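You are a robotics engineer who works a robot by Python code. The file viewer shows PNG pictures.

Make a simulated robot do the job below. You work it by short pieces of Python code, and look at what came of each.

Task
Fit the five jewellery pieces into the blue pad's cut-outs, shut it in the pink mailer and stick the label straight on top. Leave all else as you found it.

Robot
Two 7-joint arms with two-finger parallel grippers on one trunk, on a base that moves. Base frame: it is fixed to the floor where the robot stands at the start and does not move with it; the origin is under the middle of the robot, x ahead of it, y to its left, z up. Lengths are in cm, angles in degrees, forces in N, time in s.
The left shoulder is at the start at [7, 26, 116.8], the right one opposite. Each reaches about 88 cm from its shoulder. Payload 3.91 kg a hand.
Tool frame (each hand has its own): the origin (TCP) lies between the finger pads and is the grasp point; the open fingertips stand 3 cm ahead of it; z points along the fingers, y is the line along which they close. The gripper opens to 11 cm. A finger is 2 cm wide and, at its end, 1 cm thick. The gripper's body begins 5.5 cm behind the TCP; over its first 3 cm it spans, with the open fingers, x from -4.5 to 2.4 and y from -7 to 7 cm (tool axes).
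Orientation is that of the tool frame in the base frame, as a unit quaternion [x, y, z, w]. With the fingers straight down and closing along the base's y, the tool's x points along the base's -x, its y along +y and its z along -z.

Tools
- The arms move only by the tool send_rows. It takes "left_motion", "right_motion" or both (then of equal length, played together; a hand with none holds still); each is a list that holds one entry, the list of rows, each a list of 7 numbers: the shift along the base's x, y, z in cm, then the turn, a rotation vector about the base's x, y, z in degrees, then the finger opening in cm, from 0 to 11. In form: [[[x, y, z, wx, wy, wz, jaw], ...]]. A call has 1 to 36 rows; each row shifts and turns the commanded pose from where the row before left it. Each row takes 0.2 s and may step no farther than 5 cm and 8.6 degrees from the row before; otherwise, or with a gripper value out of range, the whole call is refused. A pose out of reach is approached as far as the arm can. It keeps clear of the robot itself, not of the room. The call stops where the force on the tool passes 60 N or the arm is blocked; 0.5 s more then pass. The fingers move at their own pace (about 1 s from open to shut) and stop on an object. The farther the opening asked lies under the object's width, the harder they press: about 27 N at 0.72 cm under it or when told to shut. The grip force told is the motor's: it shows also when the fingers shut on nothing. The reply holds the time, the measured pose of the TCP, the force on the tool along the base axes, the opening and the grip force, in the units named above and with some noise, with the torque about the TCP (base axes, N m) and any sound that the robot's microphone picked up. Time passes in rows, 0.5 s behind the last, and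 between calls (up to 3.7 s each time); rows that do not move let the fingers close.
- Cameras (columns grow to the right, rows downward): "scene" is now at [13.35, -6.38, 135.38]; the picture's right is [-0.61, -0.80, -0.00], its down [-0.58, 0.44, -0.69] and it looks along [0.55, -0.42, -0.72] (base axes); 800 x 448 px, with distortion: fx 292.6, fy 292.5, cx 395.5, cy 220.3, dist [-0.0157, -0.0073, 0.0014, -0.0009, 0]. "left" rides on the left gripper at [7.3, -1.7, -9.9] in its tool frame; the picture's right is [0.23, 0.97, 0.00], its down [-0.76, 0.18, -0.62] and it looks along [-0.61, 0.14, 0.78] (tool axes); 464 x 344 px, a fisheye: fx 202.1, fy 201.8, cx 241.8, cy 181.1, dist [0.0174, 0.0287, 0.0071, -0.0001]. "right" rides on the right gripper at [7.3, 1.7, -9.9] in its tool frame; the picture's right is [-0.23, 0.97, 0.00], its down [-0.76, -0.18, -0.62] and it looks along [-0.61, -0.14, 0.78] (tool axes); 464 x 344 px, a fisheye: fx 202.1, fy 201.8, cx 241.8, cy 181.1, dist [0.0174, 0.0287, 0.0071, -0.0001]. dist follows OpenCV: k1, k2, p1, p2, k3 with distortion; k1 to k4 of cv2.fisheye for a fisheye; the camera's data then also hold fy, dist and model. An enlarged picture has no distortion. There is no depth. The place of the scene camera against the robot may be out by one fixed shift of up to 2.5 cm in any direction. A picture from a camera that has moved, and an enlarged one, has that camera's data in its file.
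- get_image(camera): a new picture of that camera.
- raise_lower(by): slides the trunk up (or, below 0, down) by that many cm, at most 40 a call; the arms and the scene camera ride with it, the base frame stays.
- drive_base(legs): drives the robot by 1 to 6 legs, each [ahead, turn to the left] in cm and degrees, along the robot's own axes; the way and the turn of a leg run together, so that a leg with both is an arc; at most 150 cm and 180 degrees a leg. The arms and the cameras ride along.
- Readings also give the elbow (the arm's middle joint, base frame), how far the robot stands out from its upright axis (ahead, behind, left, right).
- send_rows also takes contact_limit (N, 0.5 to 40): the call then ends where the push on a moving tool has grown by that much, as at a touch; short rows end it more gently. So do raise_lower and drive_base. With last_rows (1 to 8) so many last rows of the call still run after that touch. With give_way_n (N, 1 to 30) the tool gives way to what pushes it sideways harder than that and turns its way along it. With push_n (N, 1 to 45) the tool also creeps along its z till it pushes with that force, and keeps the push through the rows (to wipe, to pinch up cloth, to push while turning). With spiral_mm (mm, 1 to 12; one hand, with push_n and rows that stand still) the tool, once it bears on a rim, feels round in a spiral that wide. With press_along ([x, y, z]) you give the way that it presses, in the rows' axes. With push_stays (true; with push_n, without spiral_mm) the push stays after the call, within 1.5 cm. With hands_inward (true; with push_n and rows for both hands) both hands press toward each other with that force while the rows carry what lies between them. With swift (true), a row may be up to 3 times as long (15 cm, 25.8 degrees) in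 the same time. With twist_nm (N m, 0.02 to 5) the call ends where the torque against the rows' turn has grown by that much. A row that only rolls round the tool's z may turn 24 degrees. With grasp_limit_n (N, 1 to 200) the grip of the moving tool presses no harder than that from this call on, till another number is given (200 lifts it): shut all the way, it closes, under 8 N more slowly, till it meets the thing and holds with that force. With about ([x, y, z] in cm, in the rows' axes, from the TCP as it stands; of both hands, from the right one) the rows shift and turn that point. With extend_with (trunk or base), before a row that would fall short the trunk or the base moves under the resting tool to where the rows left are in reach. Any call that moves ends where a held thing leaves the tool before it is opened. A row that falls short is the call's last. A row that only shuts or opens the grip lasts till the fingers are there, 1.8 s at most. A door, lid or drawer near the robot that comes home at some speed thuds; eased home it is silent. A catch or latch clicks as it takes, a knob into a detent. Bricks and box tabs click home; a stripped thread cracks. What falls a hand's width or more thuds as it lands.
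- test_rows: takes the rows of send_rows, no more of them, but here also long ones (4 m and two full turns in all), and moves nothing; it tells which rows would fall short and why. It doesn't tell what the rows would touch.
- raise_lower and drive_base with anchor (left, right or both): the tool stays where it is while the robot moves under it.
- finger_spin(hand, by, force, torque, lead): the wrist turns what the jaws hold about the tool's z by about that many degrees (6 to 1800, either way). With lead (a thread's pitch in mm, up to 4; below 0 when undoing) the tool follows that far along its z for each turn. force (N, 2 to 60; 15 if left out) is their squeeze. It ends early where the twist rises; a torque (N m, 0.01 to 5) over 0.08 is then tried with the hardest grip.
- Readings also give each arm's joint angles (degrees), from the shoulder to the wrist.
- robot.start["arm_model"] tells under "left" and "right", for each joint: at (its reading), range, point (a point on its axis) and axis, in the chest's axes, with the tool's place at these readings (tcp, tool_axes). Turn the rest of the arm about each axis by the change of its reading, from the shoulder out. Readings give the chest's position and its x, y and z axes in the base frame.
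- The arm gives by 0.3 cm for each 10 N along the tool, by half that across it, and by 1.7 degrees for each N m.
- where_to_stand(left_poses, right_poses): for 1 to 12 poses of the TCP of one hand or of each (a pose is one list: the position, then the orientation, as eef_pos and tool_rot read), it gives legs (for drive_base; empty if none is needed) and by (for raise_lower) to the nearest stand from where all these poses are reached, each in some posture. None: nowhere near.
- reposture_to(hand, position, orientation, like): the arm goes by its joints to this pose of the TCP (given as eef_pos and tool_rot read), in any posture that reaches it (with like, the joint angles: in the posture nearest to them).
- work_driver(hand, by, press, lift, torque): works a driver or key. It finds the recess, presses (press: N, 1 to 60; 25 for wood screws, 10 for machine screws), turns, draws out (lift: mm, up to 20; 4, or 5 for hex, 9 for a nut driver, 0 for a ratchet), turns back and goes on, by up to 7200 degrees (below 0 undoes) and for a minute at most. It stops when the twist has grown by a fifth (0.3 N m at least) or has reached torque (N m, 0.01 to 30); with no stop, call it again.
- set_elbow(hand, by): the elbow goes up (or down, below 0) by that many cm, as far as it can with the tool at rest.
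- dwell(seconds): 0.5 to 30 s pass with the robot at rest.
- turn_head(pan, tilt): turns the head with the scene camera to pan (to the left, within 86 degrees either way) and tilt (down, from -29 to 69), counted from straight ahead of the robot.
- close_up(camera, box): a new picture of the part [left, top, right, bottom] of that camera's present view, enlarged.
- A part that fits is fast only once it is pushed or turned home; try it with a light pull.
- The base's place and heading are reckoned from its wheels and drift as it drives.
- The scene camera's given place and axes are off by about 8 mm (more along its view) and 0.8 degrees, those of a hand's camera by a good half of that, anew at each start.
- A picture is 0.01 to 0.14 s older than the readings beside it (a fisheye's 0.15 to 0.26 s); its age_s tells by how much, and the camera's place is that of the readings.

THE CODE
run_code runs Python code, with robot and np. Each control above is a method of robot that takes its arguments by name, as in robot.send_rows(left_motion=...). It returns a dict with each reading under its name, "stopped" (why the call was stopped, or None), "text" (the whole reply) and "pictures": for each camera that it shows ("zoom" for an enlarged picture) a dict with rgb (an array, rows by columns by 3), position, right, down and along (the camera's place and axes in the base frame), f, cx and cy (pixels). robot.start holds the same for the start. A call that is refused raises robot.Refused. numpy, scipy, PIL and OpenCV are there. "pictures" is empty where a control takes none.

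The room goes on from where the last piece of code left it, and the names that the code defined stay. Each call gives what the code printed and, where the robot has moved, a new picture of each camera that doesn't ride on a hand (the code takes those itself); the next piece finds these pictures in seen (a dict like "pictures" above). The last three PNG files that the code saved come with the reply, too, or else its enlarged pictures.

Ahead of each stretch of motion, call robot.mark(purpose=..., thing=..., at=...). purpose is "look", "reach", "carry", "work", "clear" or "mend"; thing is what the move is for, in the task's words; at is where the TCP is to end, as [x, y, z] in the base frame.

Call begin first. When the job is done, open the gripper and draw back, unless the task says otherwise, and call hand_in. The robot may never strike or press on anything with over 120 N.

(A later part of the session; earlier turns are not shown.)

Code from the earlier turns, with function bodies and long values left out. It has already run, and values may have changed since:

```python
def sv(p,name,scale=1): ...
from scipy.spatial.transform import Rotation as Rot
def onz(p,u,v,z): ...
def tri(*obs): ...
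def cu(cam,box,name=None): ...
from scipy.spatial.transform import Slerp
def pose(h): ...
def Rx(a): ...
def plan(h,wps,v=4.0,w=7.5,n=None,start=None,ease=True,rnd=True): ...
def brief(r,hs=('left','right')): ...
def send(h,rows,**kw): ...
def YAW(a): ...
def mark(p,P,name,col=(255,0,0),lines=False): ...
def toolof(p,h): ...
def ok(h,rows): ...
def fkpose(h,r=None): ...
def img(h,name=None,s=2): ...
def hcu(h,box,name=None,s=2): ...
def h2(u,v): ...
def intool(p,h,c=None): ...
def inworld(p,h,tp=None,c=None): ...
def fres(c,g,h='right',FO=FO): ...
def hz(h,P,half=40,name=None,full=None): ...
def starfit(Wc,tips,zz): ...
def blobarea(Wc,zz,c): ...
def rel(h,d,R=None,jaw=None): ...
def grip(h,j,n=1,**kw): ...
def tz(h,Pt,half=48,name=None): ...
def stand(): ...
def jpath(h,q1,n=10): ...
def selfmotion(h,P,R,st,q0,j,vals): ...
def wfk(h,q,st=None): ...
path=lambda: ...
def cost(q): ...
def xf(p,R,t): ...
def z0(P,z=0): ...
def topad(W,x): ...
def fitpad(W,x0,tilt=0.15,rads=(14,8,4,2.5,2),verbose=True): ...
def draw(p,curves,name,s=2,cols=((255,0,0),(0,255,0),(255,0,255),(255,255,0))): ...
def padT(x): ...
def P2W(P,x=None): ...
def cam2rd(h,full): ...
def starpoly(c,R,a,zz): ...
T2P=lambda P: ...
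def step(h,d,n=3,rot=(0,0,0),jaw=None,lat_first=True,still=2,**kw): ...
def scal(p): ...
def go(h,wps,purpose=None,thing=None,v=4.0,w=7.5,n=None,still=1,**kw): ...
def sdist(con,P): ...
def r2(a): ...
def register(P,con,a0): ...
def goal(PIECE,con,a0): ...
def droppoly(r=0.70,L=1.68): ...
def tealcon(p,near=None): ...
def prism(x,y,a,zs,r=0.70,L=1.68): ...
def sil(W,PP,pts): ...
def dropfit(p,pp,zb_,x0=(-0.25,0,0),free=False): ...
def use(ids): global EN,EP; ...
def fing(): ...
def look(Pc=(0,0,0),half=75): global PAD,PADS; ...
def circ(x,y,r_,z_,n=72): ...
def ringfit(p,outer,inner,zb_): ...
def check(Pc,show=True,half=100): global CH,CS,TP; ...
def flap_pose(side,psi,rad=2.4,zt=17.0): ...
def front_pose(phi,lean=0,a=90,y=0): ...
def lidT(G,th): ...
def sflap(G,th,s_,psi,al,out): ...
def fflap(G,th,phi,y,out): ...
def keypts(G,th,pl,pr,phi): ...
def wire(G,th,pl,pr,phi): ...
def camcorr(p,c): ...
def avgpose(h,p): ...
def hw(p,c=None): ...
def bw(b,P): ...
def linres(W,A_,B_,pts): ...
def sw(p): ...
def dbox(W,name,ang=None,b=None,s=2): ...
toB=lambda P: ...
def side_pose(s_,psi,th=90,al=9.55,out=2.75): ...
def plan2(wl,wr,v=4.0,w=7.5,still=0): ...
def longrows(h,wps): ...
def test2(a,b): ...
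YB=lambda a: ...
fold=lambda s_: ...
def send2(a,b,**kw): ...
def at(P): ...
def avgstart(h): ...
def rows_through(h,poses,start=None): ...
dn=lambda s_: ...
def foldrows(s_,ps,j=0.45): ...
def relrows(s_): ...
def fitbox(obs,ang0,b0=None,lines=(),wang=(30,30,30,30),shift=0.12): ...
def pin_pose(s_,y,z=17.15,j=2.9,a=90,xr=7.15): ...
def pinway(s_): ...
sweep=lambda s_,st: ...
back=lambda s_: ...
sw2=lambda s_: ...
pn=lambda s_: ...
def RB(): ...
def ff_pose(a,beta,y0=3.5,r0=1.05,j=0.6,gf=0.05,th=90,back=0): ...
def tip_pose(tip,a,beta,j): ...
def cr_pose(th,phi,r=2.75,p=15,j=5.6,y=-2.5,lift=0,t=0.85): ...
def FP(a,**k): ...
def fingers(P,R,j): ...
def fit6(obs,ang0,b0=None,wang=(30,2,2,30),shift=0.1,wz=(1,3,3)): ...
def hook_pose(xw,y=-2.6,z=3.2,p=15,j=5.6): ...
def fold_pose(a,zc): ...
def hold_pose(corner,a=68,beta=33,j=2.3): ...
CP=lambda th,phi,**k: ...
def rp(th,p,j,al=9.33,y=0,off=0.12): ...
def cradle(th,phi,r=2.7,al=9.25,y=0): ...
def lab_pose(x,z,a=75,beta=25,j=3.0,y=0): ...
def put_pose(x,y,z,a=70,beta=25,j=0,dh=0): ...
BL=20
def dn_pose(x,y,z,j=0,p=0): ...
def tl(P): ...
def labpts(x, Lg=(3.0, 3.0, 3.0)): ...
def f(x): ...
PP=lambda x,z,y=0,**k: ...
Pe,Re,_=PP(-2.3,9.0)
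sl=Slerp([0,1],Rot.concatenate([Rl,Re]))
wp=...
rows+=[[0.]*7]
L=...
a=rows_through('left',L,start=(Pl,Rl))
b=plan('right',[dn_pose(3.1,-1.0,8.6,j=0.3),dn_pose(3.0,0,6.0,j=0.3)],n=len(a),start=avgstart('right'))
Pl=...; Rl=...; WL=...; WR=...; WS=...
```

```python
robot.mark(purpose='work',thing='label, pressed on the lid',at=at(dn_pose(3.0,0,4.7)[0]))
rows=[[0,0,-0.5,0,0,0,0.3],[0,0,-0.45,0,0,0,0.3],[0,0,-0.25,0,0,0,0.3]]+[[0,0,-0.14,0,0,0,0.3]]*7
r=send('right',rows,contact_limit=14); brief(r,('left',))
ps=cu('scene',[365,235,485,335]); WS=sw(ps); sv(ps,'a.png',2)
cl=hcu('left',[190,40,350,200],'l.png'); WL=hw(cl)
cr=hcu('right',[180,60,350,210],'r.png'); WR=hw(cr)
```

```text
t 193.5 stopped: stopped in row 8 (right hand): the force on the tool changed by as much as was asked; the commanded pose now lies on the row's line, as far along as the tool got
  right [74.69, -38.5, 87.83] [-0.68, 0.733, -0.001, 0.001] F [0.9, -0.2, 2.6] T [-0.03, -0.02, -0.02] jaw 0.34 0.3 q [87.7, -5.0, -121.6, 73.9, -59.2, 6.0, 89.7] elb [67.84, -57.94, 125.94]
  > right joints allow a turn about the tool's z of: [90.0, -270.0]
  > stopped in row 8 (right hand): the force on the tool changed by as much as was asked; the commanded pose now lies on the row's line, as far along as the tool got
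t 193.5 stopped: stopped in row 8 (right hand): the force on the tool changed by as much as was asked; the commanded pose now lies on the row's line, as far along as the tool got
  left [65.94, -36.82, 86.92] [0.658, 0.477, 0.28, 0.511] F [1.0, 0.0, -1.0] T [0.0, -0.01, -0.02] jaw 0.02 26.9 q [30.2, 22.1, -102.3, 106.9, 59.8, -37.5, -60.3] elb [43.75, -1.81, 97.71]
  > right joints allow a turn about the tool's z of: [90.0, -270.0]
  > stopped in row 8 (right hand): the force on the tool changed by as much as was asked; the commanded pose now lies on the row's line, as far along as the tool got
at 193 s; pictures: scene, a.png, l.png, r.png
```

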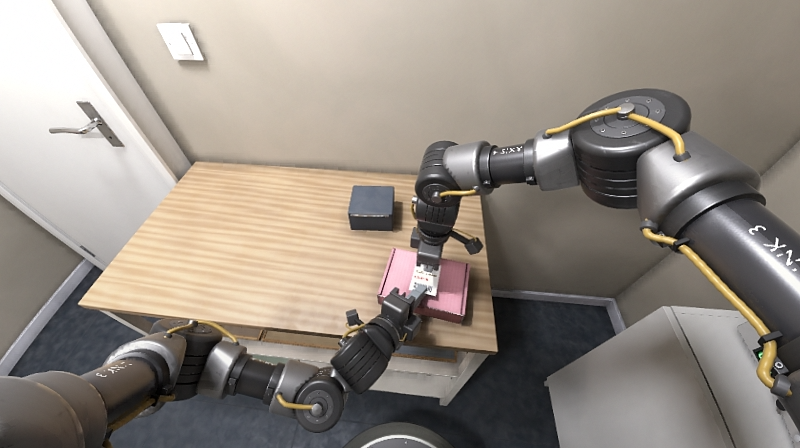

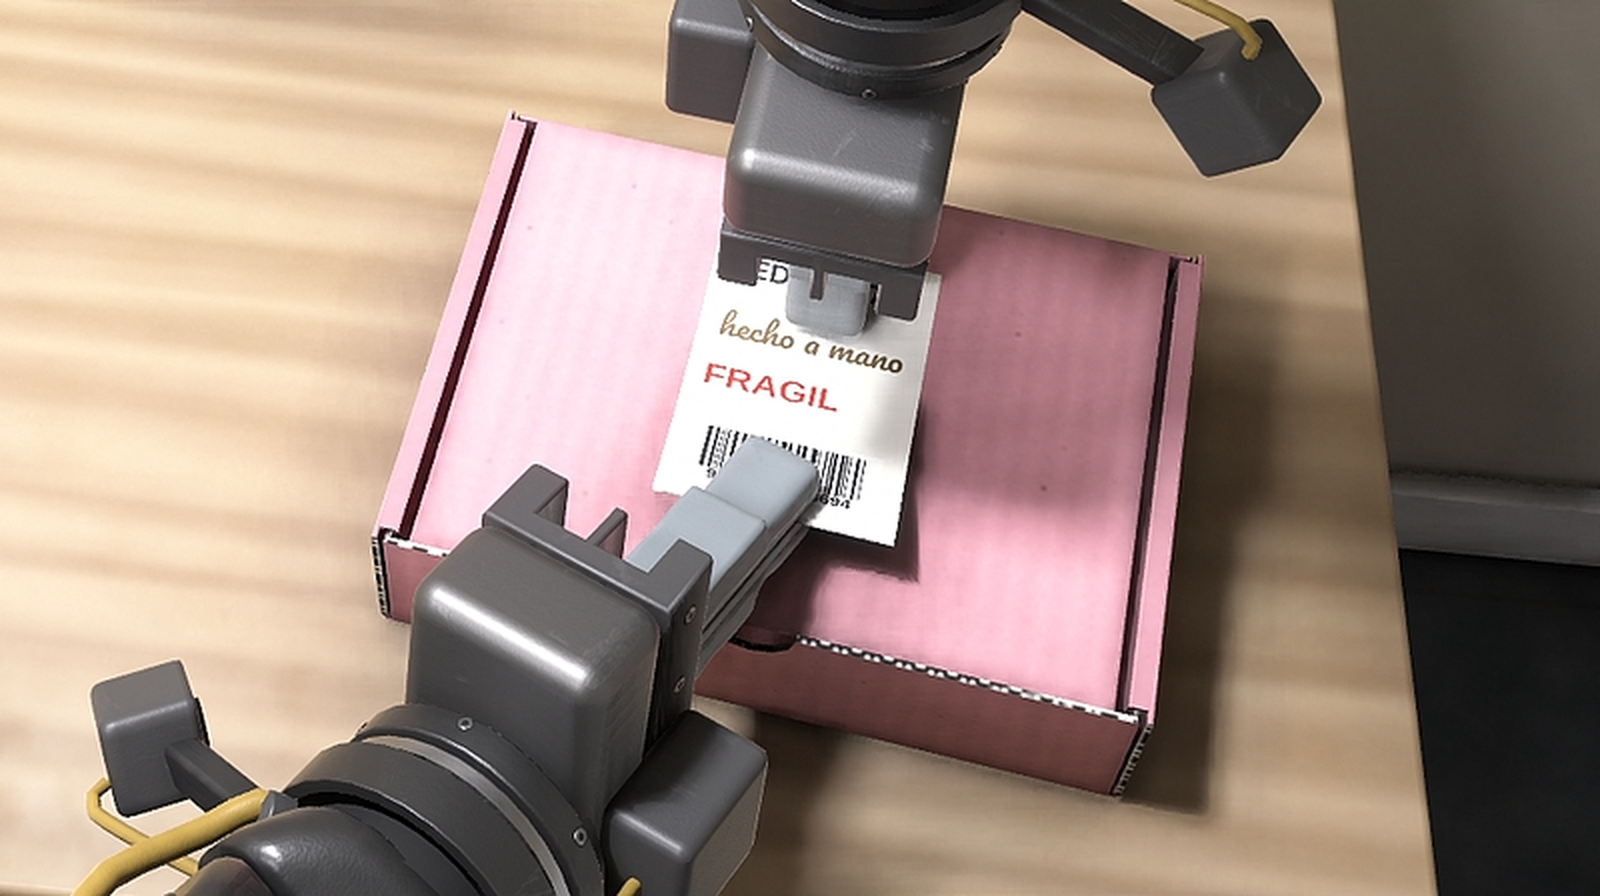

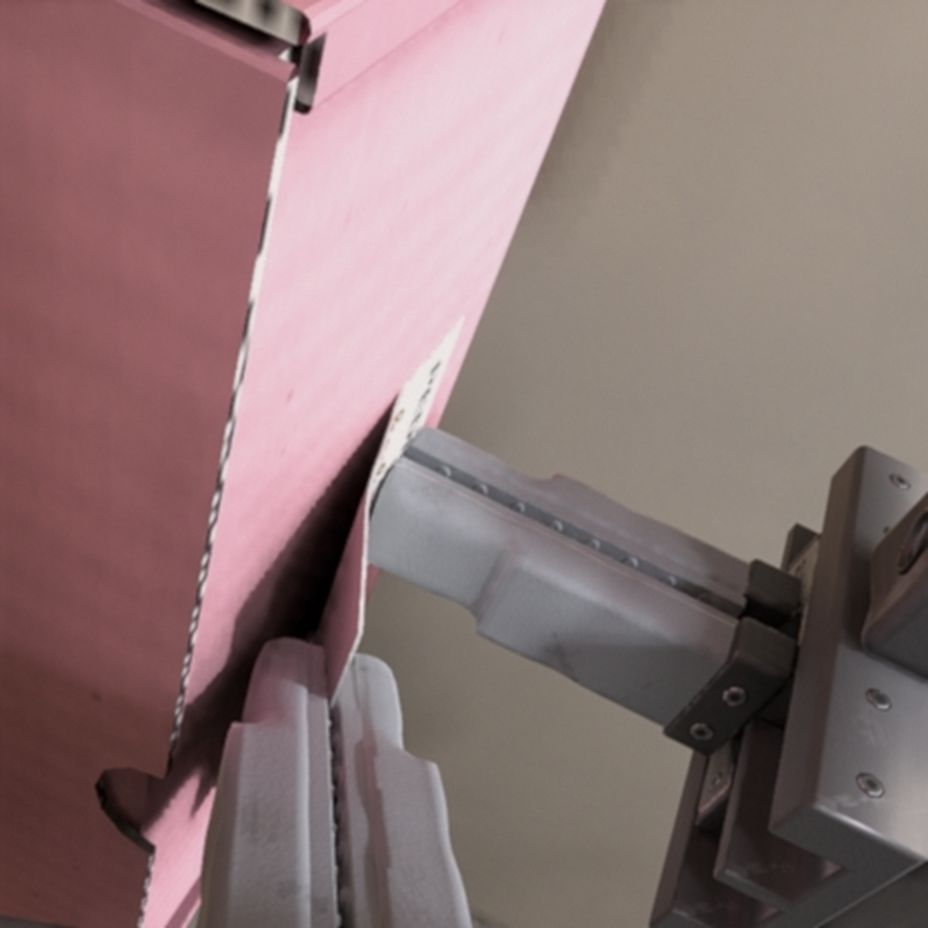

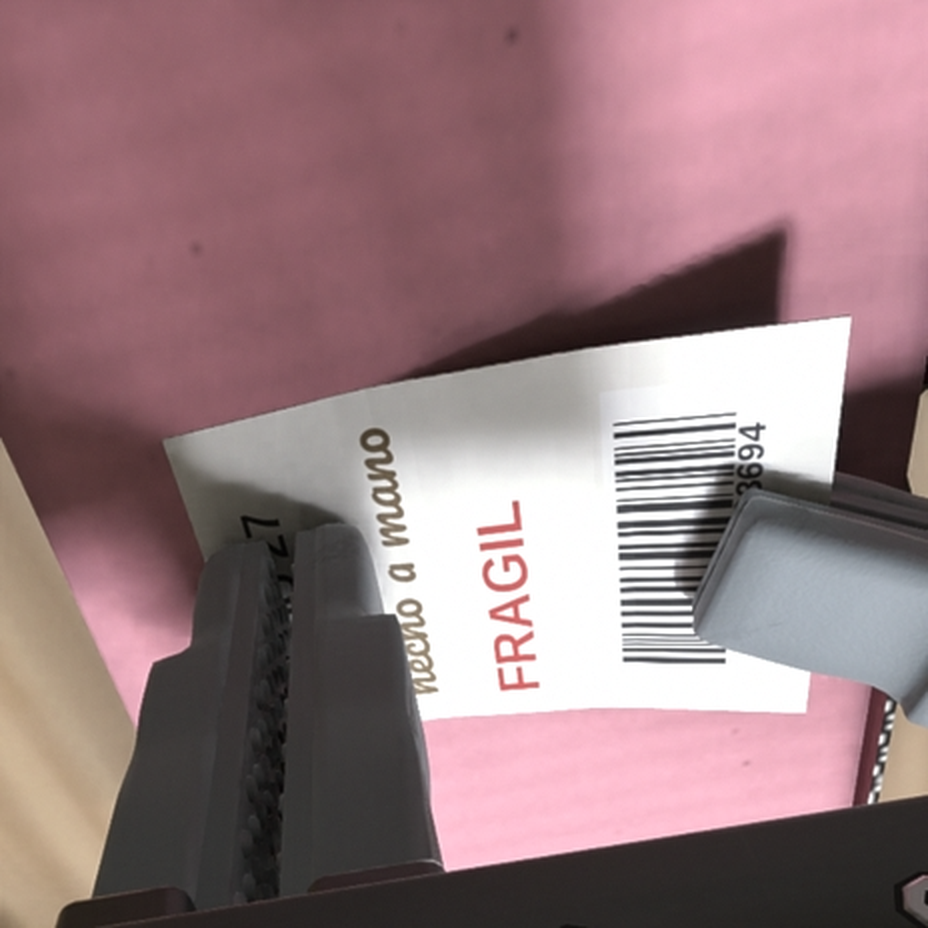

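```python
Pr,Rr_=avgstart('right')
Rr=[dn_pose(3.0,0,5.4,j=0.3),dn_pose(2.0,0,5.9,j=0.3),dn_pose(0.7,0,6.1,j=0.3),dn_pose(-0.2,0,6.05,j=0.3),dn_pose(-0.4,0,5.95,j=0.3)]
b=rows_through('right',Rr,start=(Pr,Rr_)); d=RB().apply([-0.17,0,0])
a=[[0.]*7]*2+[[float(d[0]),float(d[1]),0,0,0,0,0]]*3
robot.mark(purpose='work',thing='label, checked with a light pull',at=at(pose('left')[0]+3*d))
r=send2(a,b)
ps=cu('scene',[365,235,485,335]); WS=sw(ps); sv(ps,'a.png',2)
cr=hcu('right',[150,60,350,210],'r.png'); WR=hw(cr)
```

```text
t 194.9 stopped: None
  left [65.52, -36.7, 86.79] [0.657, 0.478, 0.28, 0.511] F [0.8, -0.3, -0.8] T [0.05, -0.04, -0.05] jaw 0.02 26.3 q [29.6, 22.2, -102.4, 107.4, 60.6, -37.2, -61.3] elb [43.7, -1.88, 97.38]
  right [70.97, -38.19, 88.93] [-0.68, 0.733, 0.0, 0.0] F [-0.4, 0.0, 0.0] T [-0.01, 0.01, 0.0] jaw 0.32 0.0 q [88.4, -3.7, -118.7, 83.6, -61.5, 1.4, 96.5] elb [68.17, -58.66, 126.68]
  > left joints allow a turn about the tool's z of: [120.0, -260.0]
  > right joints allow a turn about the tool's z of: [80.0, -280.0]
at 195 s; pictures: scene, a.png, r.png
```

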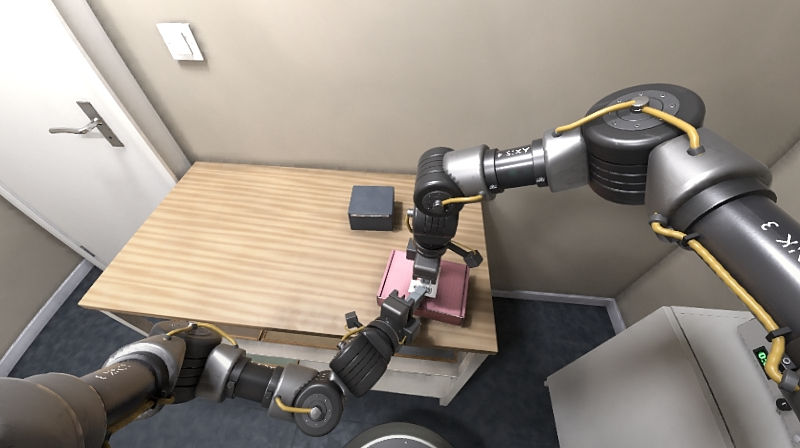

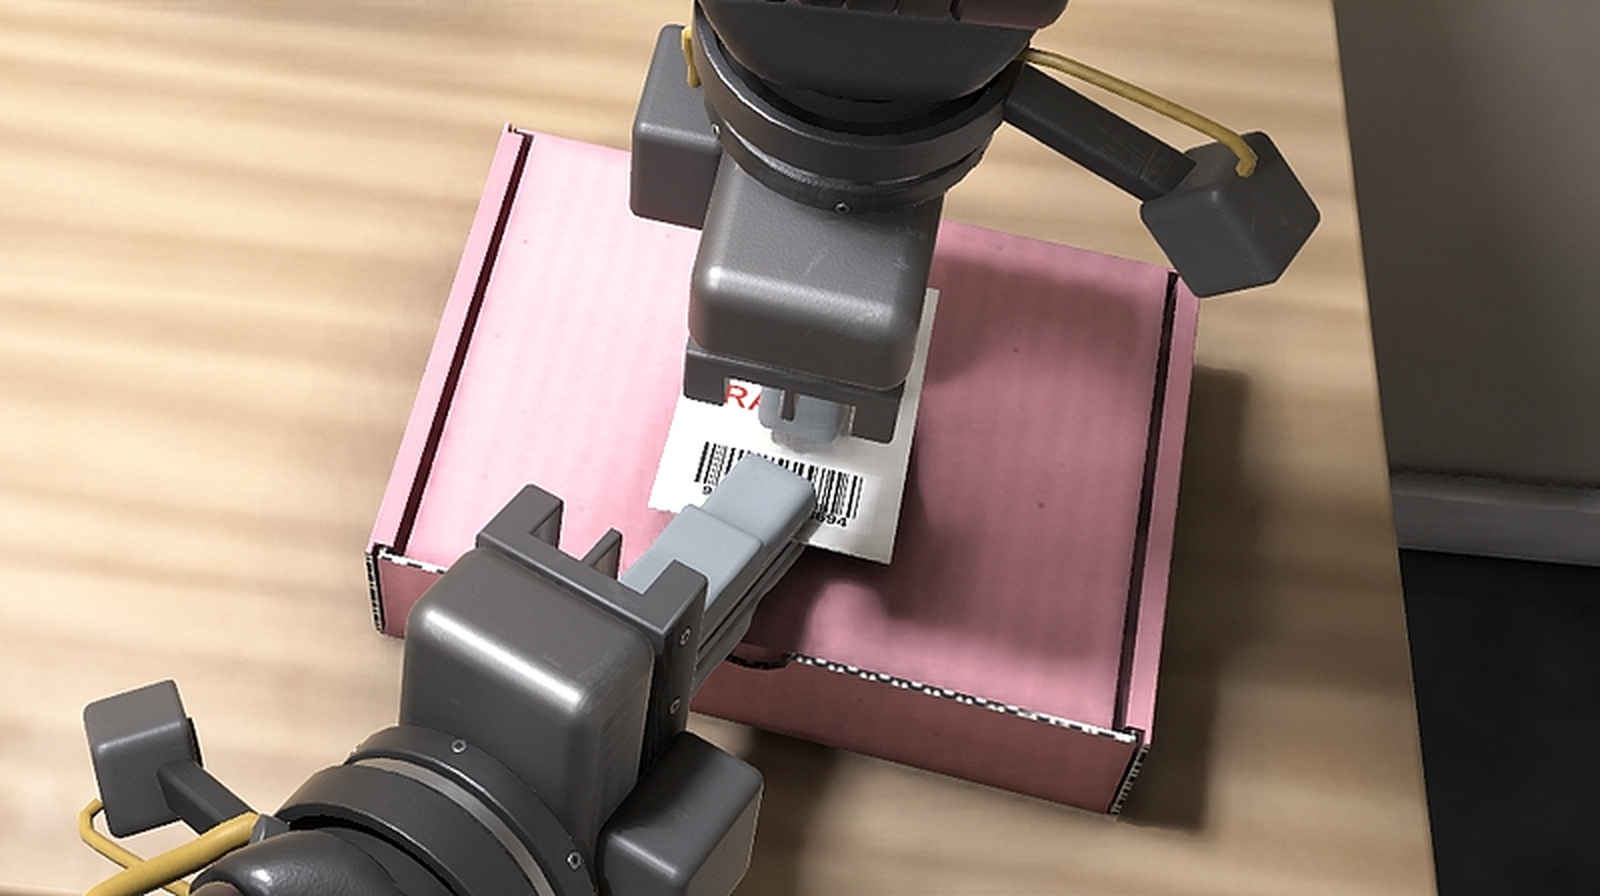

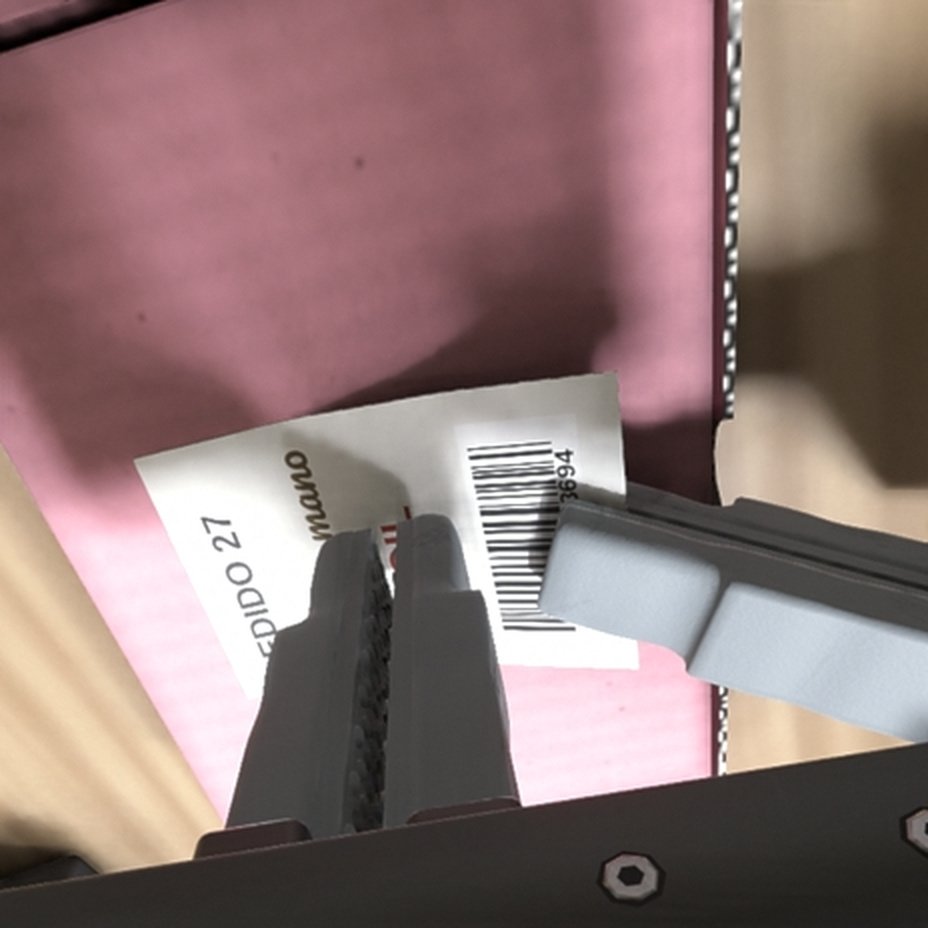

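```python
BX,_=fitbox([(WS,{'FLt':(365,552),'FLb':(375,629),'FRt':(1150,744),'FRb':(1115,816),'BLt':(507,123)})],np.array([0,88,88,90.]),wang=(1,1,1,1),shift=0.02)
Pl,Rl=avgstart('left'); Pr,Rr_=avgstart('right'); up=Rl.apply([0,1,0])
a=[[*map(float,up*0.3),0,0,0,0.35],[*map(float,up*0.3),0,0,0,0.9],[*map(float,up*0.15),0,0,0,1.5]]
b=rows_through('right',[dn_pose(0,0,5.9,j=0.3),dn_pose(-0.05,0,5.7,j=0.3),dn_pose(-0.05,0,5.3,j=0.3)],start=(Pr,Rr_))
robot.mark(purpose='work',thing='label, pressed on the lid',at=at(dn_pose(0,0,4.7)[0]))
r=send2(a,b)
r=send('right',[[0,0,-0.3,0,0,0,0.3],[0,0,-0.2,0,0,0,0.3]]+[[0,0,-0.14,0,0,0,0.3]]*8,contact_limit=14)
cl=hcu('left',[190,40,350,200],'l0.png')
Pl,Rl=pose('left'); e=RB().apply([-3.4,0.5,0.35])
robot.mark(purpose='clear',thing='label',at=at(Pl+e))
r=send('left',plan('left',[(Pl+e,Rl,1.5)],v=1.0)); brief(r,('right',))
cl=hcu('left',[190,40,350,200],'l.png')
cr=hcu('right',[150,60,350,210],'r.png'); WR=hw(cr)
```

```text
{'FLt': [1.1, -0.4], 'FLb': [0.4, 0.0], 'FRt': [-1.3, 0.1], 'FRb': [-0.0, -0.2], 'BLt': [-0.3, 1.0]}
box [ 71.2  -38.15  -4.32] ang [-0. 88. 88. 90.] cam [ 0. -0. -0.]
t 196.0 stopped: None
  left [65.84, -36.71, 87.53] [0.657, 0.478, 0.28, 0.511] F [-1.1, -0.1, -0.4] T [-0.01, 0.0, 0.03] jaw 1.46 0.1 q [30.0, 22.2, -101.9, 108.4, 60.5, -38.2, -62.0] elb [43.99, -2.02, 97.63]
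  right [71.19, -38.2, 88.34] [-0.68, 0.733, 0.005, -0.002] F [0.4, 0.5, -0.2] T [0.0, -0.01, 0.0] jaw 0.32 0.1 q [87.7, -3.6, -118.9, 82.0, -61.0, 2.2, 95.1] elb [68.22, -58.94, 126.18]
  > left joints allow a turn about the tool's z of: [120.0, -260.0]
  > right joints allow a turn about the tool's z of: [80.0, -280.0]
t 198.4 stopped: stopped in row 9 (right hand): the force on the tool changed by as much as was asked; the commanded pose now lies on the row's line, as far along as the tool got
  right [71.32, -38.18, 87.8] [-0.68, 0.733, 0.002, 0.001] F [1.2, -0.3, 0.7] T [0.01, -0.05, 0.04] jaw 0.33 0.2 q [86.9, -3.8, -119.0, 81.6, -60.8, 1.0, 95.0] elb [68.2, -58.69, 125.66]
  > right joints allow a turn about the tool's z of: [90.0, -280.0]
  > stopped in row 9 (right hand): the force on the tool changed by as much as was asked; the commanded pose now lies on the row's line, as far along as the tool got
t 199.7 stopped: None
  left [62.34, -35.88, 87.84] [0.657, 0.478, 0.28, 0.511] F [-0.2, -0.8, -0.3] T [0.01, 0.01, 0.0] jaw 1.46 0.0 q [25.7, 23.3, -102.5, 113.1, 65.7, -36.0, -69.5] elb [41.24, -1.38, 96.7]
  > left joints allow a turn about the tool's z of: [100.0, -250.0]
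t 199.7 stopped: None
  right [71.3, -38.18, 87.78] [-0.68, 0.733, 0.002, 0.0] F [-0.6, 1.1, 1.2] T [0.0, -0.01, 0.01] jaw 0.33 0.2 q [86.9, -3.8, -119.0, 81.6, -60.8, 1.0, 95.0] elb [68.2, -58.69, 125.66]
  > left joints allow a turn about the tool's z of: [100.0, -250.0]
at 200 s; pictures: scene, l0.png, l.png, r.png
```

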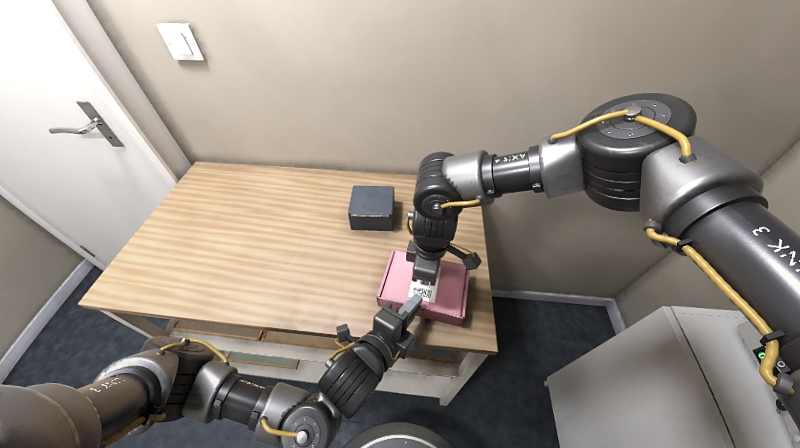

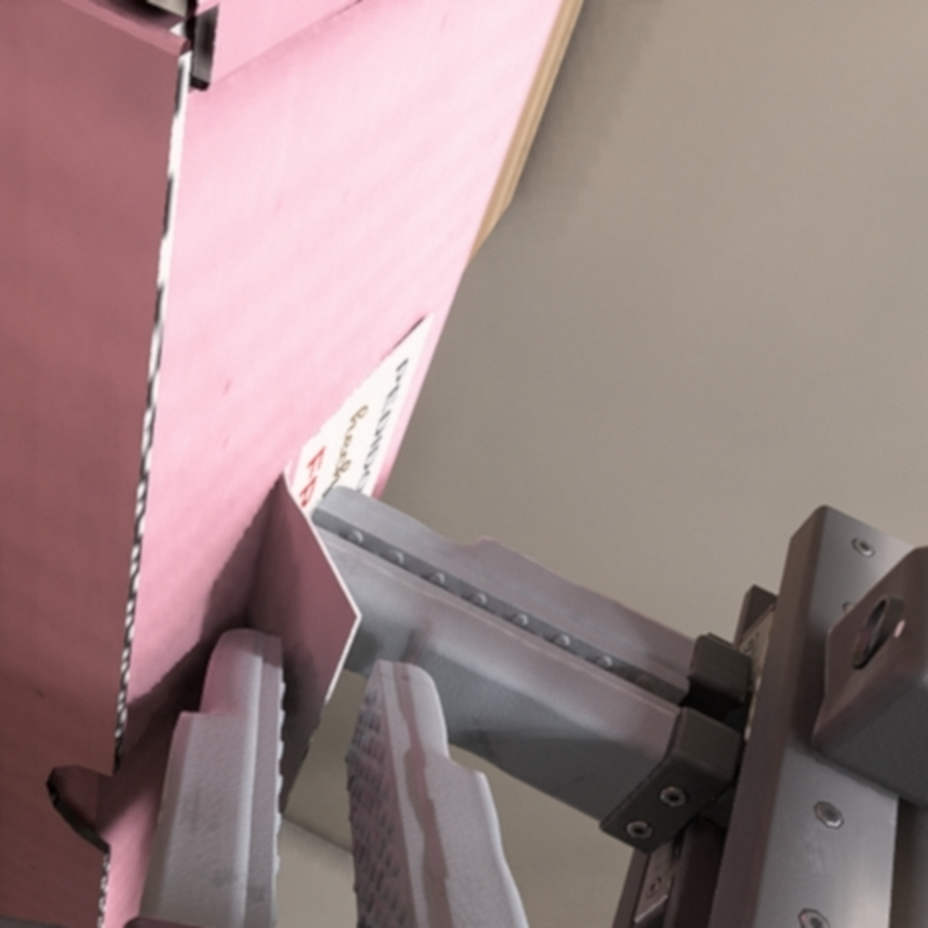

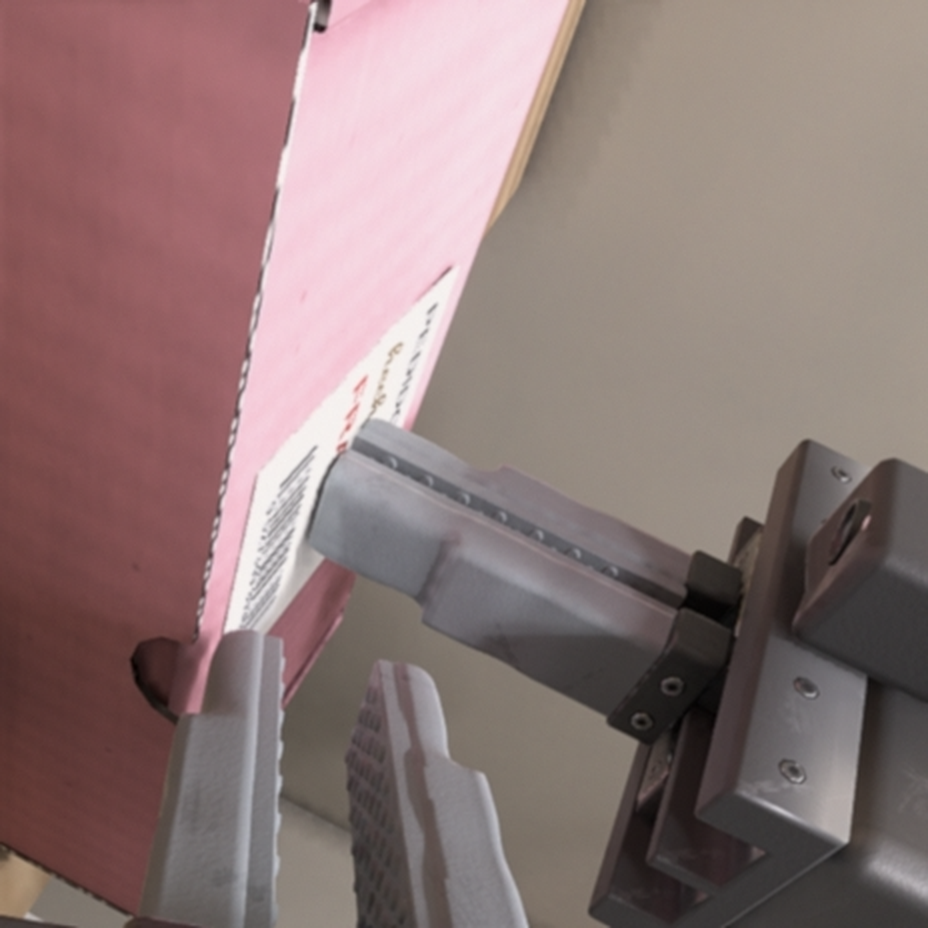

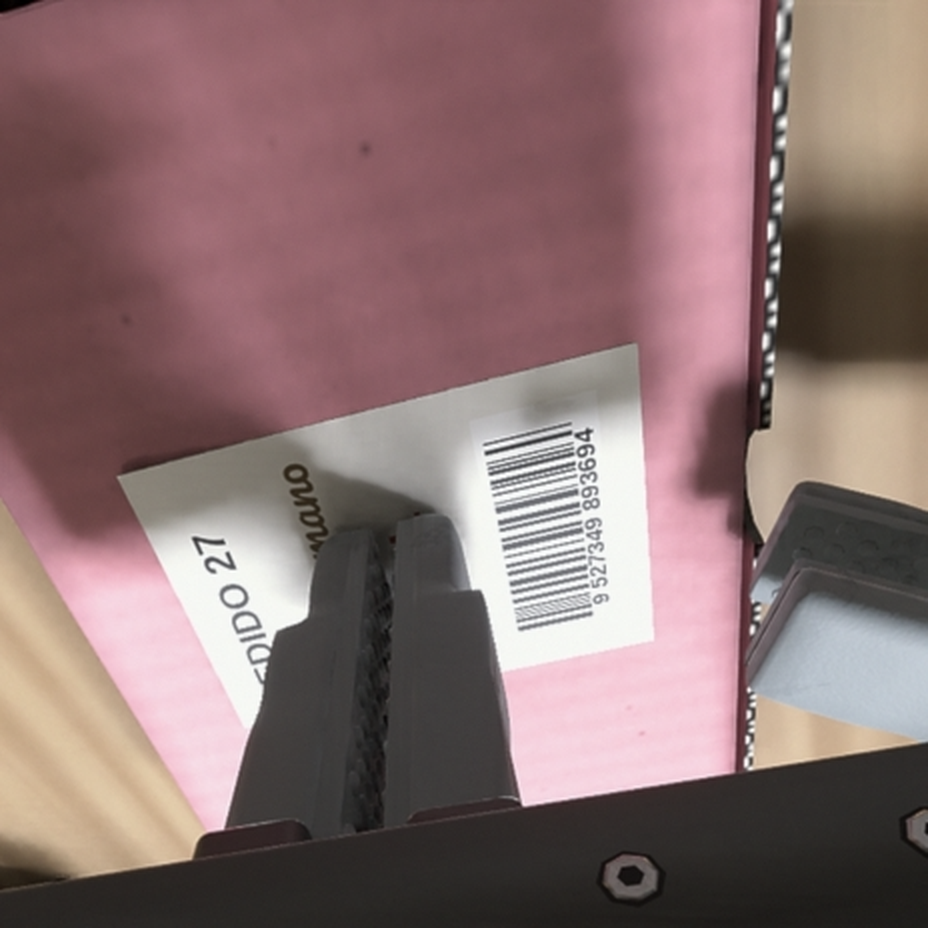

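```python
z=hcu('left',[225,75,285,135],'l.png'); WL=hw(z)
z=hcu('right',[160,105,230,165],'r.png'); WR=hw(z)
print(toB(WL['position']),WL.get('f'))
ln=[bw(BX,[[4.5,3.05,4.68],[1.5,3.05,4.65],[-1.5,3.05,4.62],[-4.5,3.05,4.58]])]
z=cu('scene',[415,250,455,290]); sv(z,'a.png',2)
```

```text
[-16.72  12.31   8.39] 1318.9
at 200 s; pictures: l.png, r.png, a.png
```

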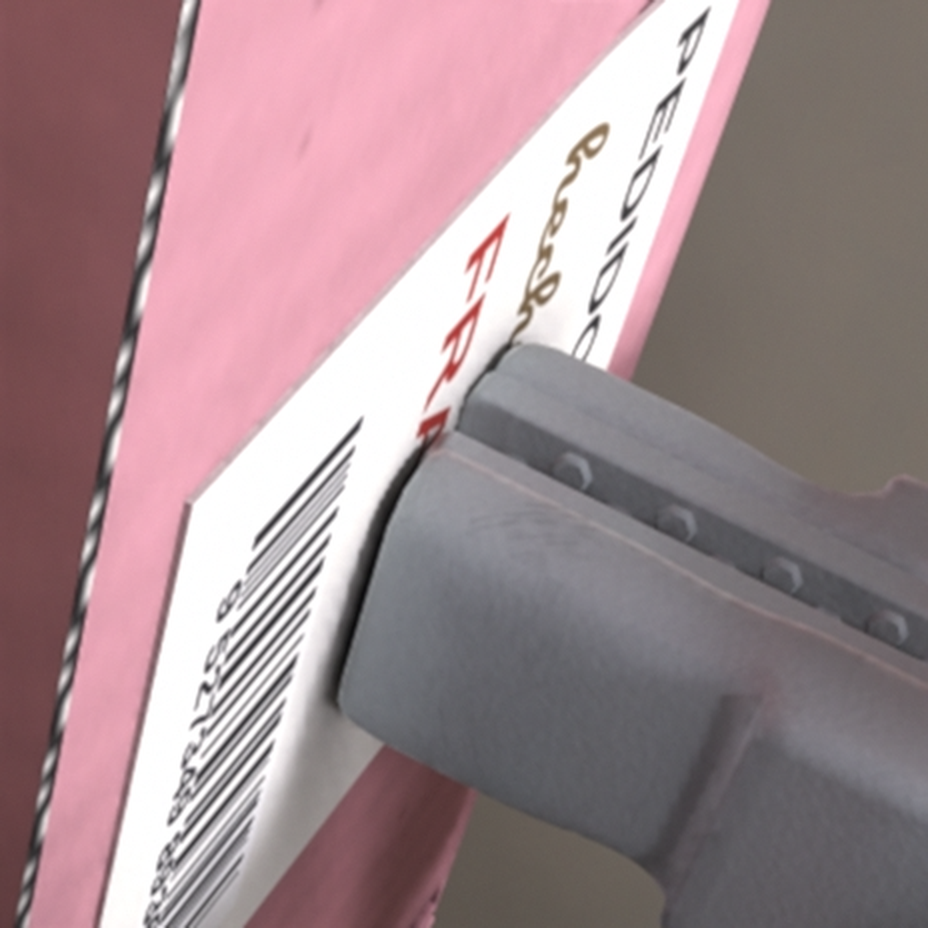

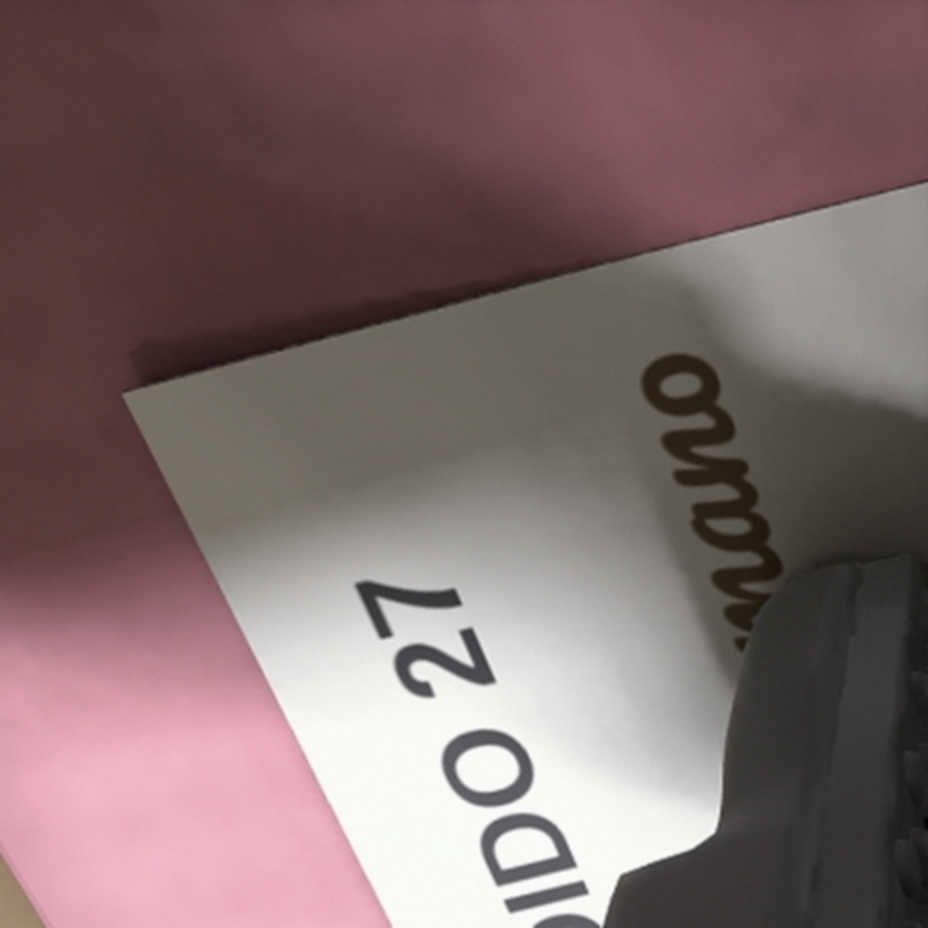

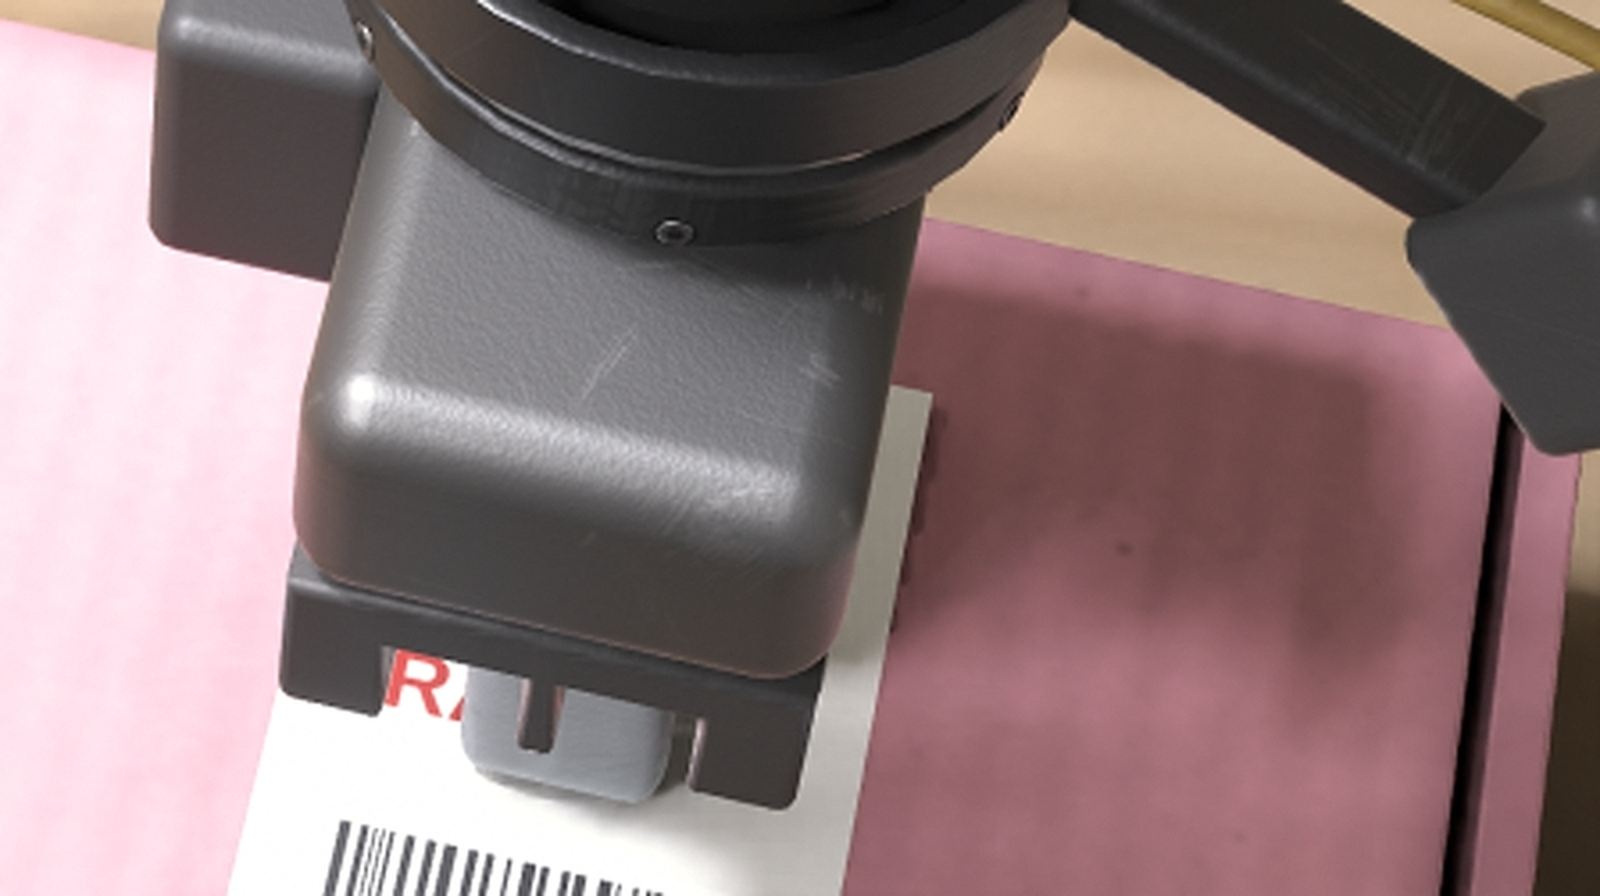

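```python
def dab(x,y=0,F=12):
    Pr,Rr_=avgstart('right'); t0=toB(Pr+Rr_.apply([0,0,3])); n=max(2,int(np.ceil(np.hypot(x-t0[0],y-t0[1])/1.6)))
    pts=[(t0[0]+(x-t0[0])*0.03,t0[1],5.4)]+[(t0[0]+(x-t0[0])*s_,t0[1]+(y-t0[1])*s_,5.5+0.35*np.sin(np.pi*s_)) for s_ in np.linspace(0,0.97,n+1)[1:]]+[(x,y,5.05),(x,y,4.85)]
    robot.mark(purpose='work',thing='label, pressed on the lid',at=at(dn_pose(x,y,4.7)[0]))
    send('right',rows_through('right',[dn_pose(*p,j=0.3) for p in pts],start=(Pr,Rr_)))
    return send('right',[[0,0,0,0,0,0,0.3]]*5,push_n=F)
r=dab(-3.05)
z=hcu('left',[220,65,295,140],'l.png'); WL=hw(z)
z=hcu('right',[110,90,300,200],'r.png'); WR=hw(z)
```

```text
t 201.0 stopped: None
  right [67.94, -37.98, 87.6] [-0.68, 0.733, 0.004, -0.003] F [-1.0, 0.4, -0.1] T [0.0, 0.02, -0.01] jaw 0.34 0.1 q [86.2, -3.5, -117.6, 87.8, -62.4, -2.3, 100.0] elb [68.32, -58.72, 125.28]
  > right joints allow a turn about the tool's z of: [80.0, -280.0]
t 202.1 stopped: None
  right [67.94, -37.97, 87.55] [-0.68, 0.733, 0.002, -0.001] F [0.2, -1.7, 13.1] T [-0.1, -0.07, -0.01] jaw 0.33 0.0 q [86.0, -3.6, -117.6, 87.5, -62.4, -2.4, 99.9] elb [67.74, -58.58, 125.36]
  > left_mean force: [0.34, -0.08, 0.07]
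  > right_mean force: [-0.4, -1.13, 10.18]
  > right joints allow a turn about the tool's z of: [80.0, -280.0]
at 202 s; pictures: scene, l.png, r.png
```

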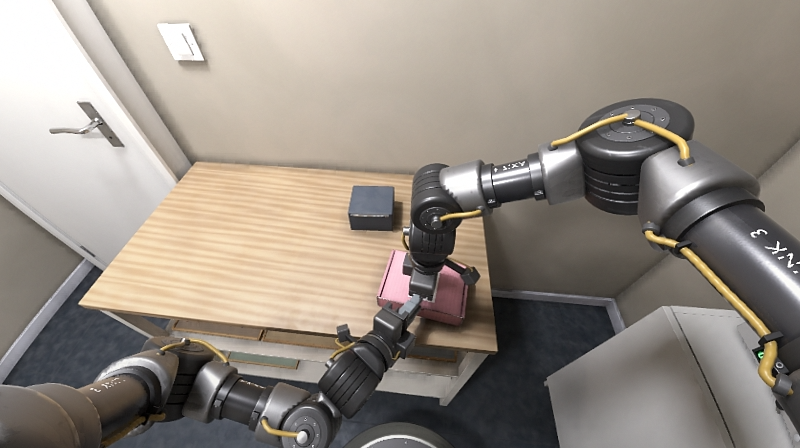

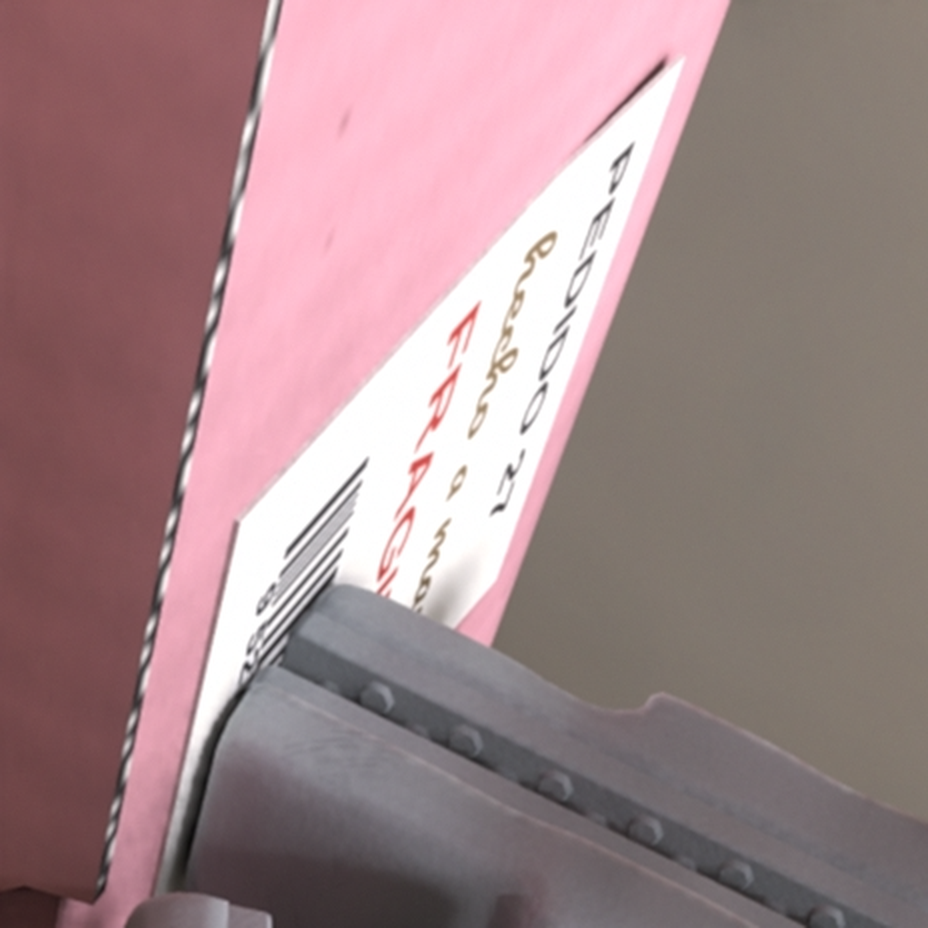

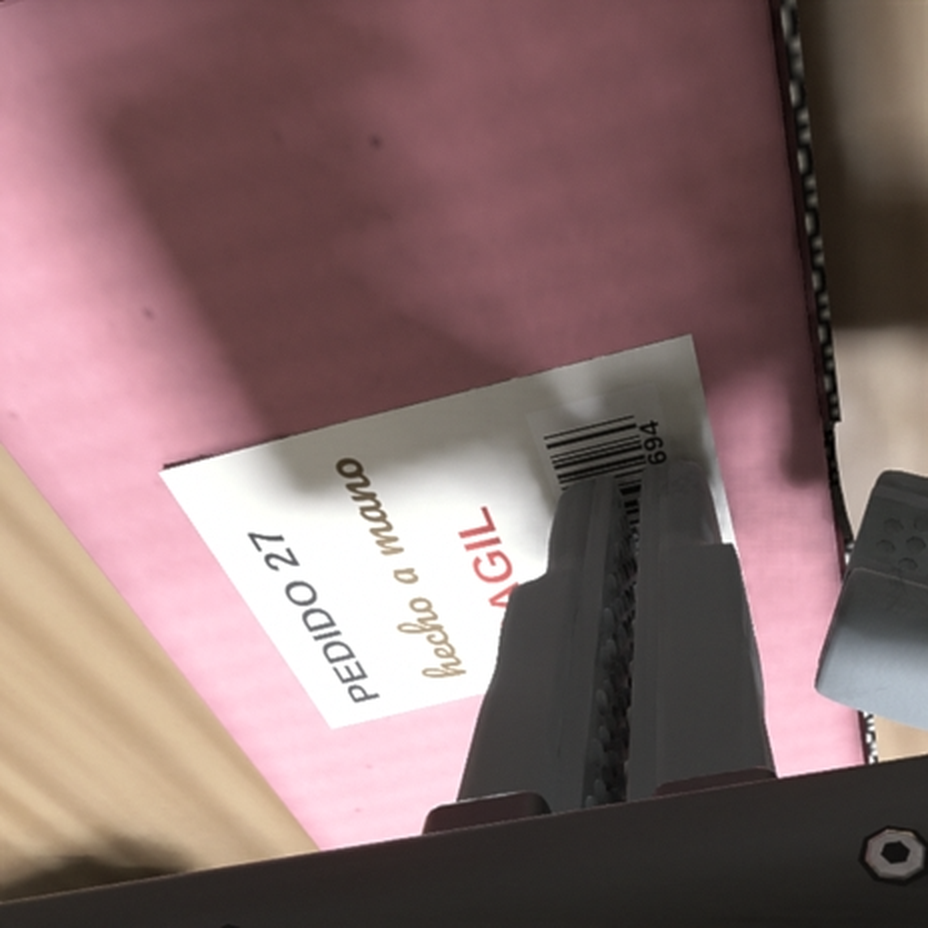

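```python
r=dab(3.3,F=14)
z=hcu('left',[220,65,295,140],'l0.png')
robot.mark(purpose='clear',thing='label',at=at(pose('right')[0]+[0,0,1.6]))
r=send('right',[[0,0,0.4,0,0,0,0.3],[0,0,0.7,0,0,0,0.3],[0,0,0.7,0,0,0,0.3]])
z=hcu('left',[220,65,295,140],'l.png'); WL=hw(z)
z=hcu('right',[180,90,350,200],'r.png'); WR=hw(z)
```

```text
t 204.0 stopped: None
  right [74.42, -38.37, 87.76] [-0.68, 0.733, 0.001, -0.001] F [-1.5, -1.4, 11.8] T [-0.1, 0.01, -0.01] jaw 0.3 0.0 q [86.2, -4.4, -118.9, 73.1, -61.5, 4.7, 88.1] elb [67.82, -58.38, 125.32]
  > right joints allow a turn about the tool's z of: [90.0, -270.0]
t 205.2 stopped: None
  right [74.42, -38.37, 87.76] [-0.68, 0.733, 0.001, -0.001] F [-2.1, -1.4, 11.5] T [-0.1, -0.01, -0.03] jaw 0.28 0.0 q [86.3, -4.5, -118.9, 73.1, -61.6, 4.7, 88.1] elb [67.7, -58.1, 125.37]
  > left_mean force: [-0.06, -0.04, 0.21]
  > right_mean force: [-2.99, -2.19, 13.68]
  > right joints allow a turn about the tool's z of: [90.0, -270.0]
t 206.2 stopped: None
  right [74.66, -38.44, 89.08] [-0.68, 0.733, 0.002, -0.001] F [-0.5, -0.6, -0.4] T [0.02, -0.02, 0.03] jaw 0.34 0.1 q [87.6, -3.9, -117.8, 74.7, -62.7, 4.9, 88.8] elb [67.92, -58.42, 126.32]
  > right joints allow a turn about the tool's z of: [90.0, -280.0]
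at 206 s; pictures: scene, l0.png, l.png, r.png
```

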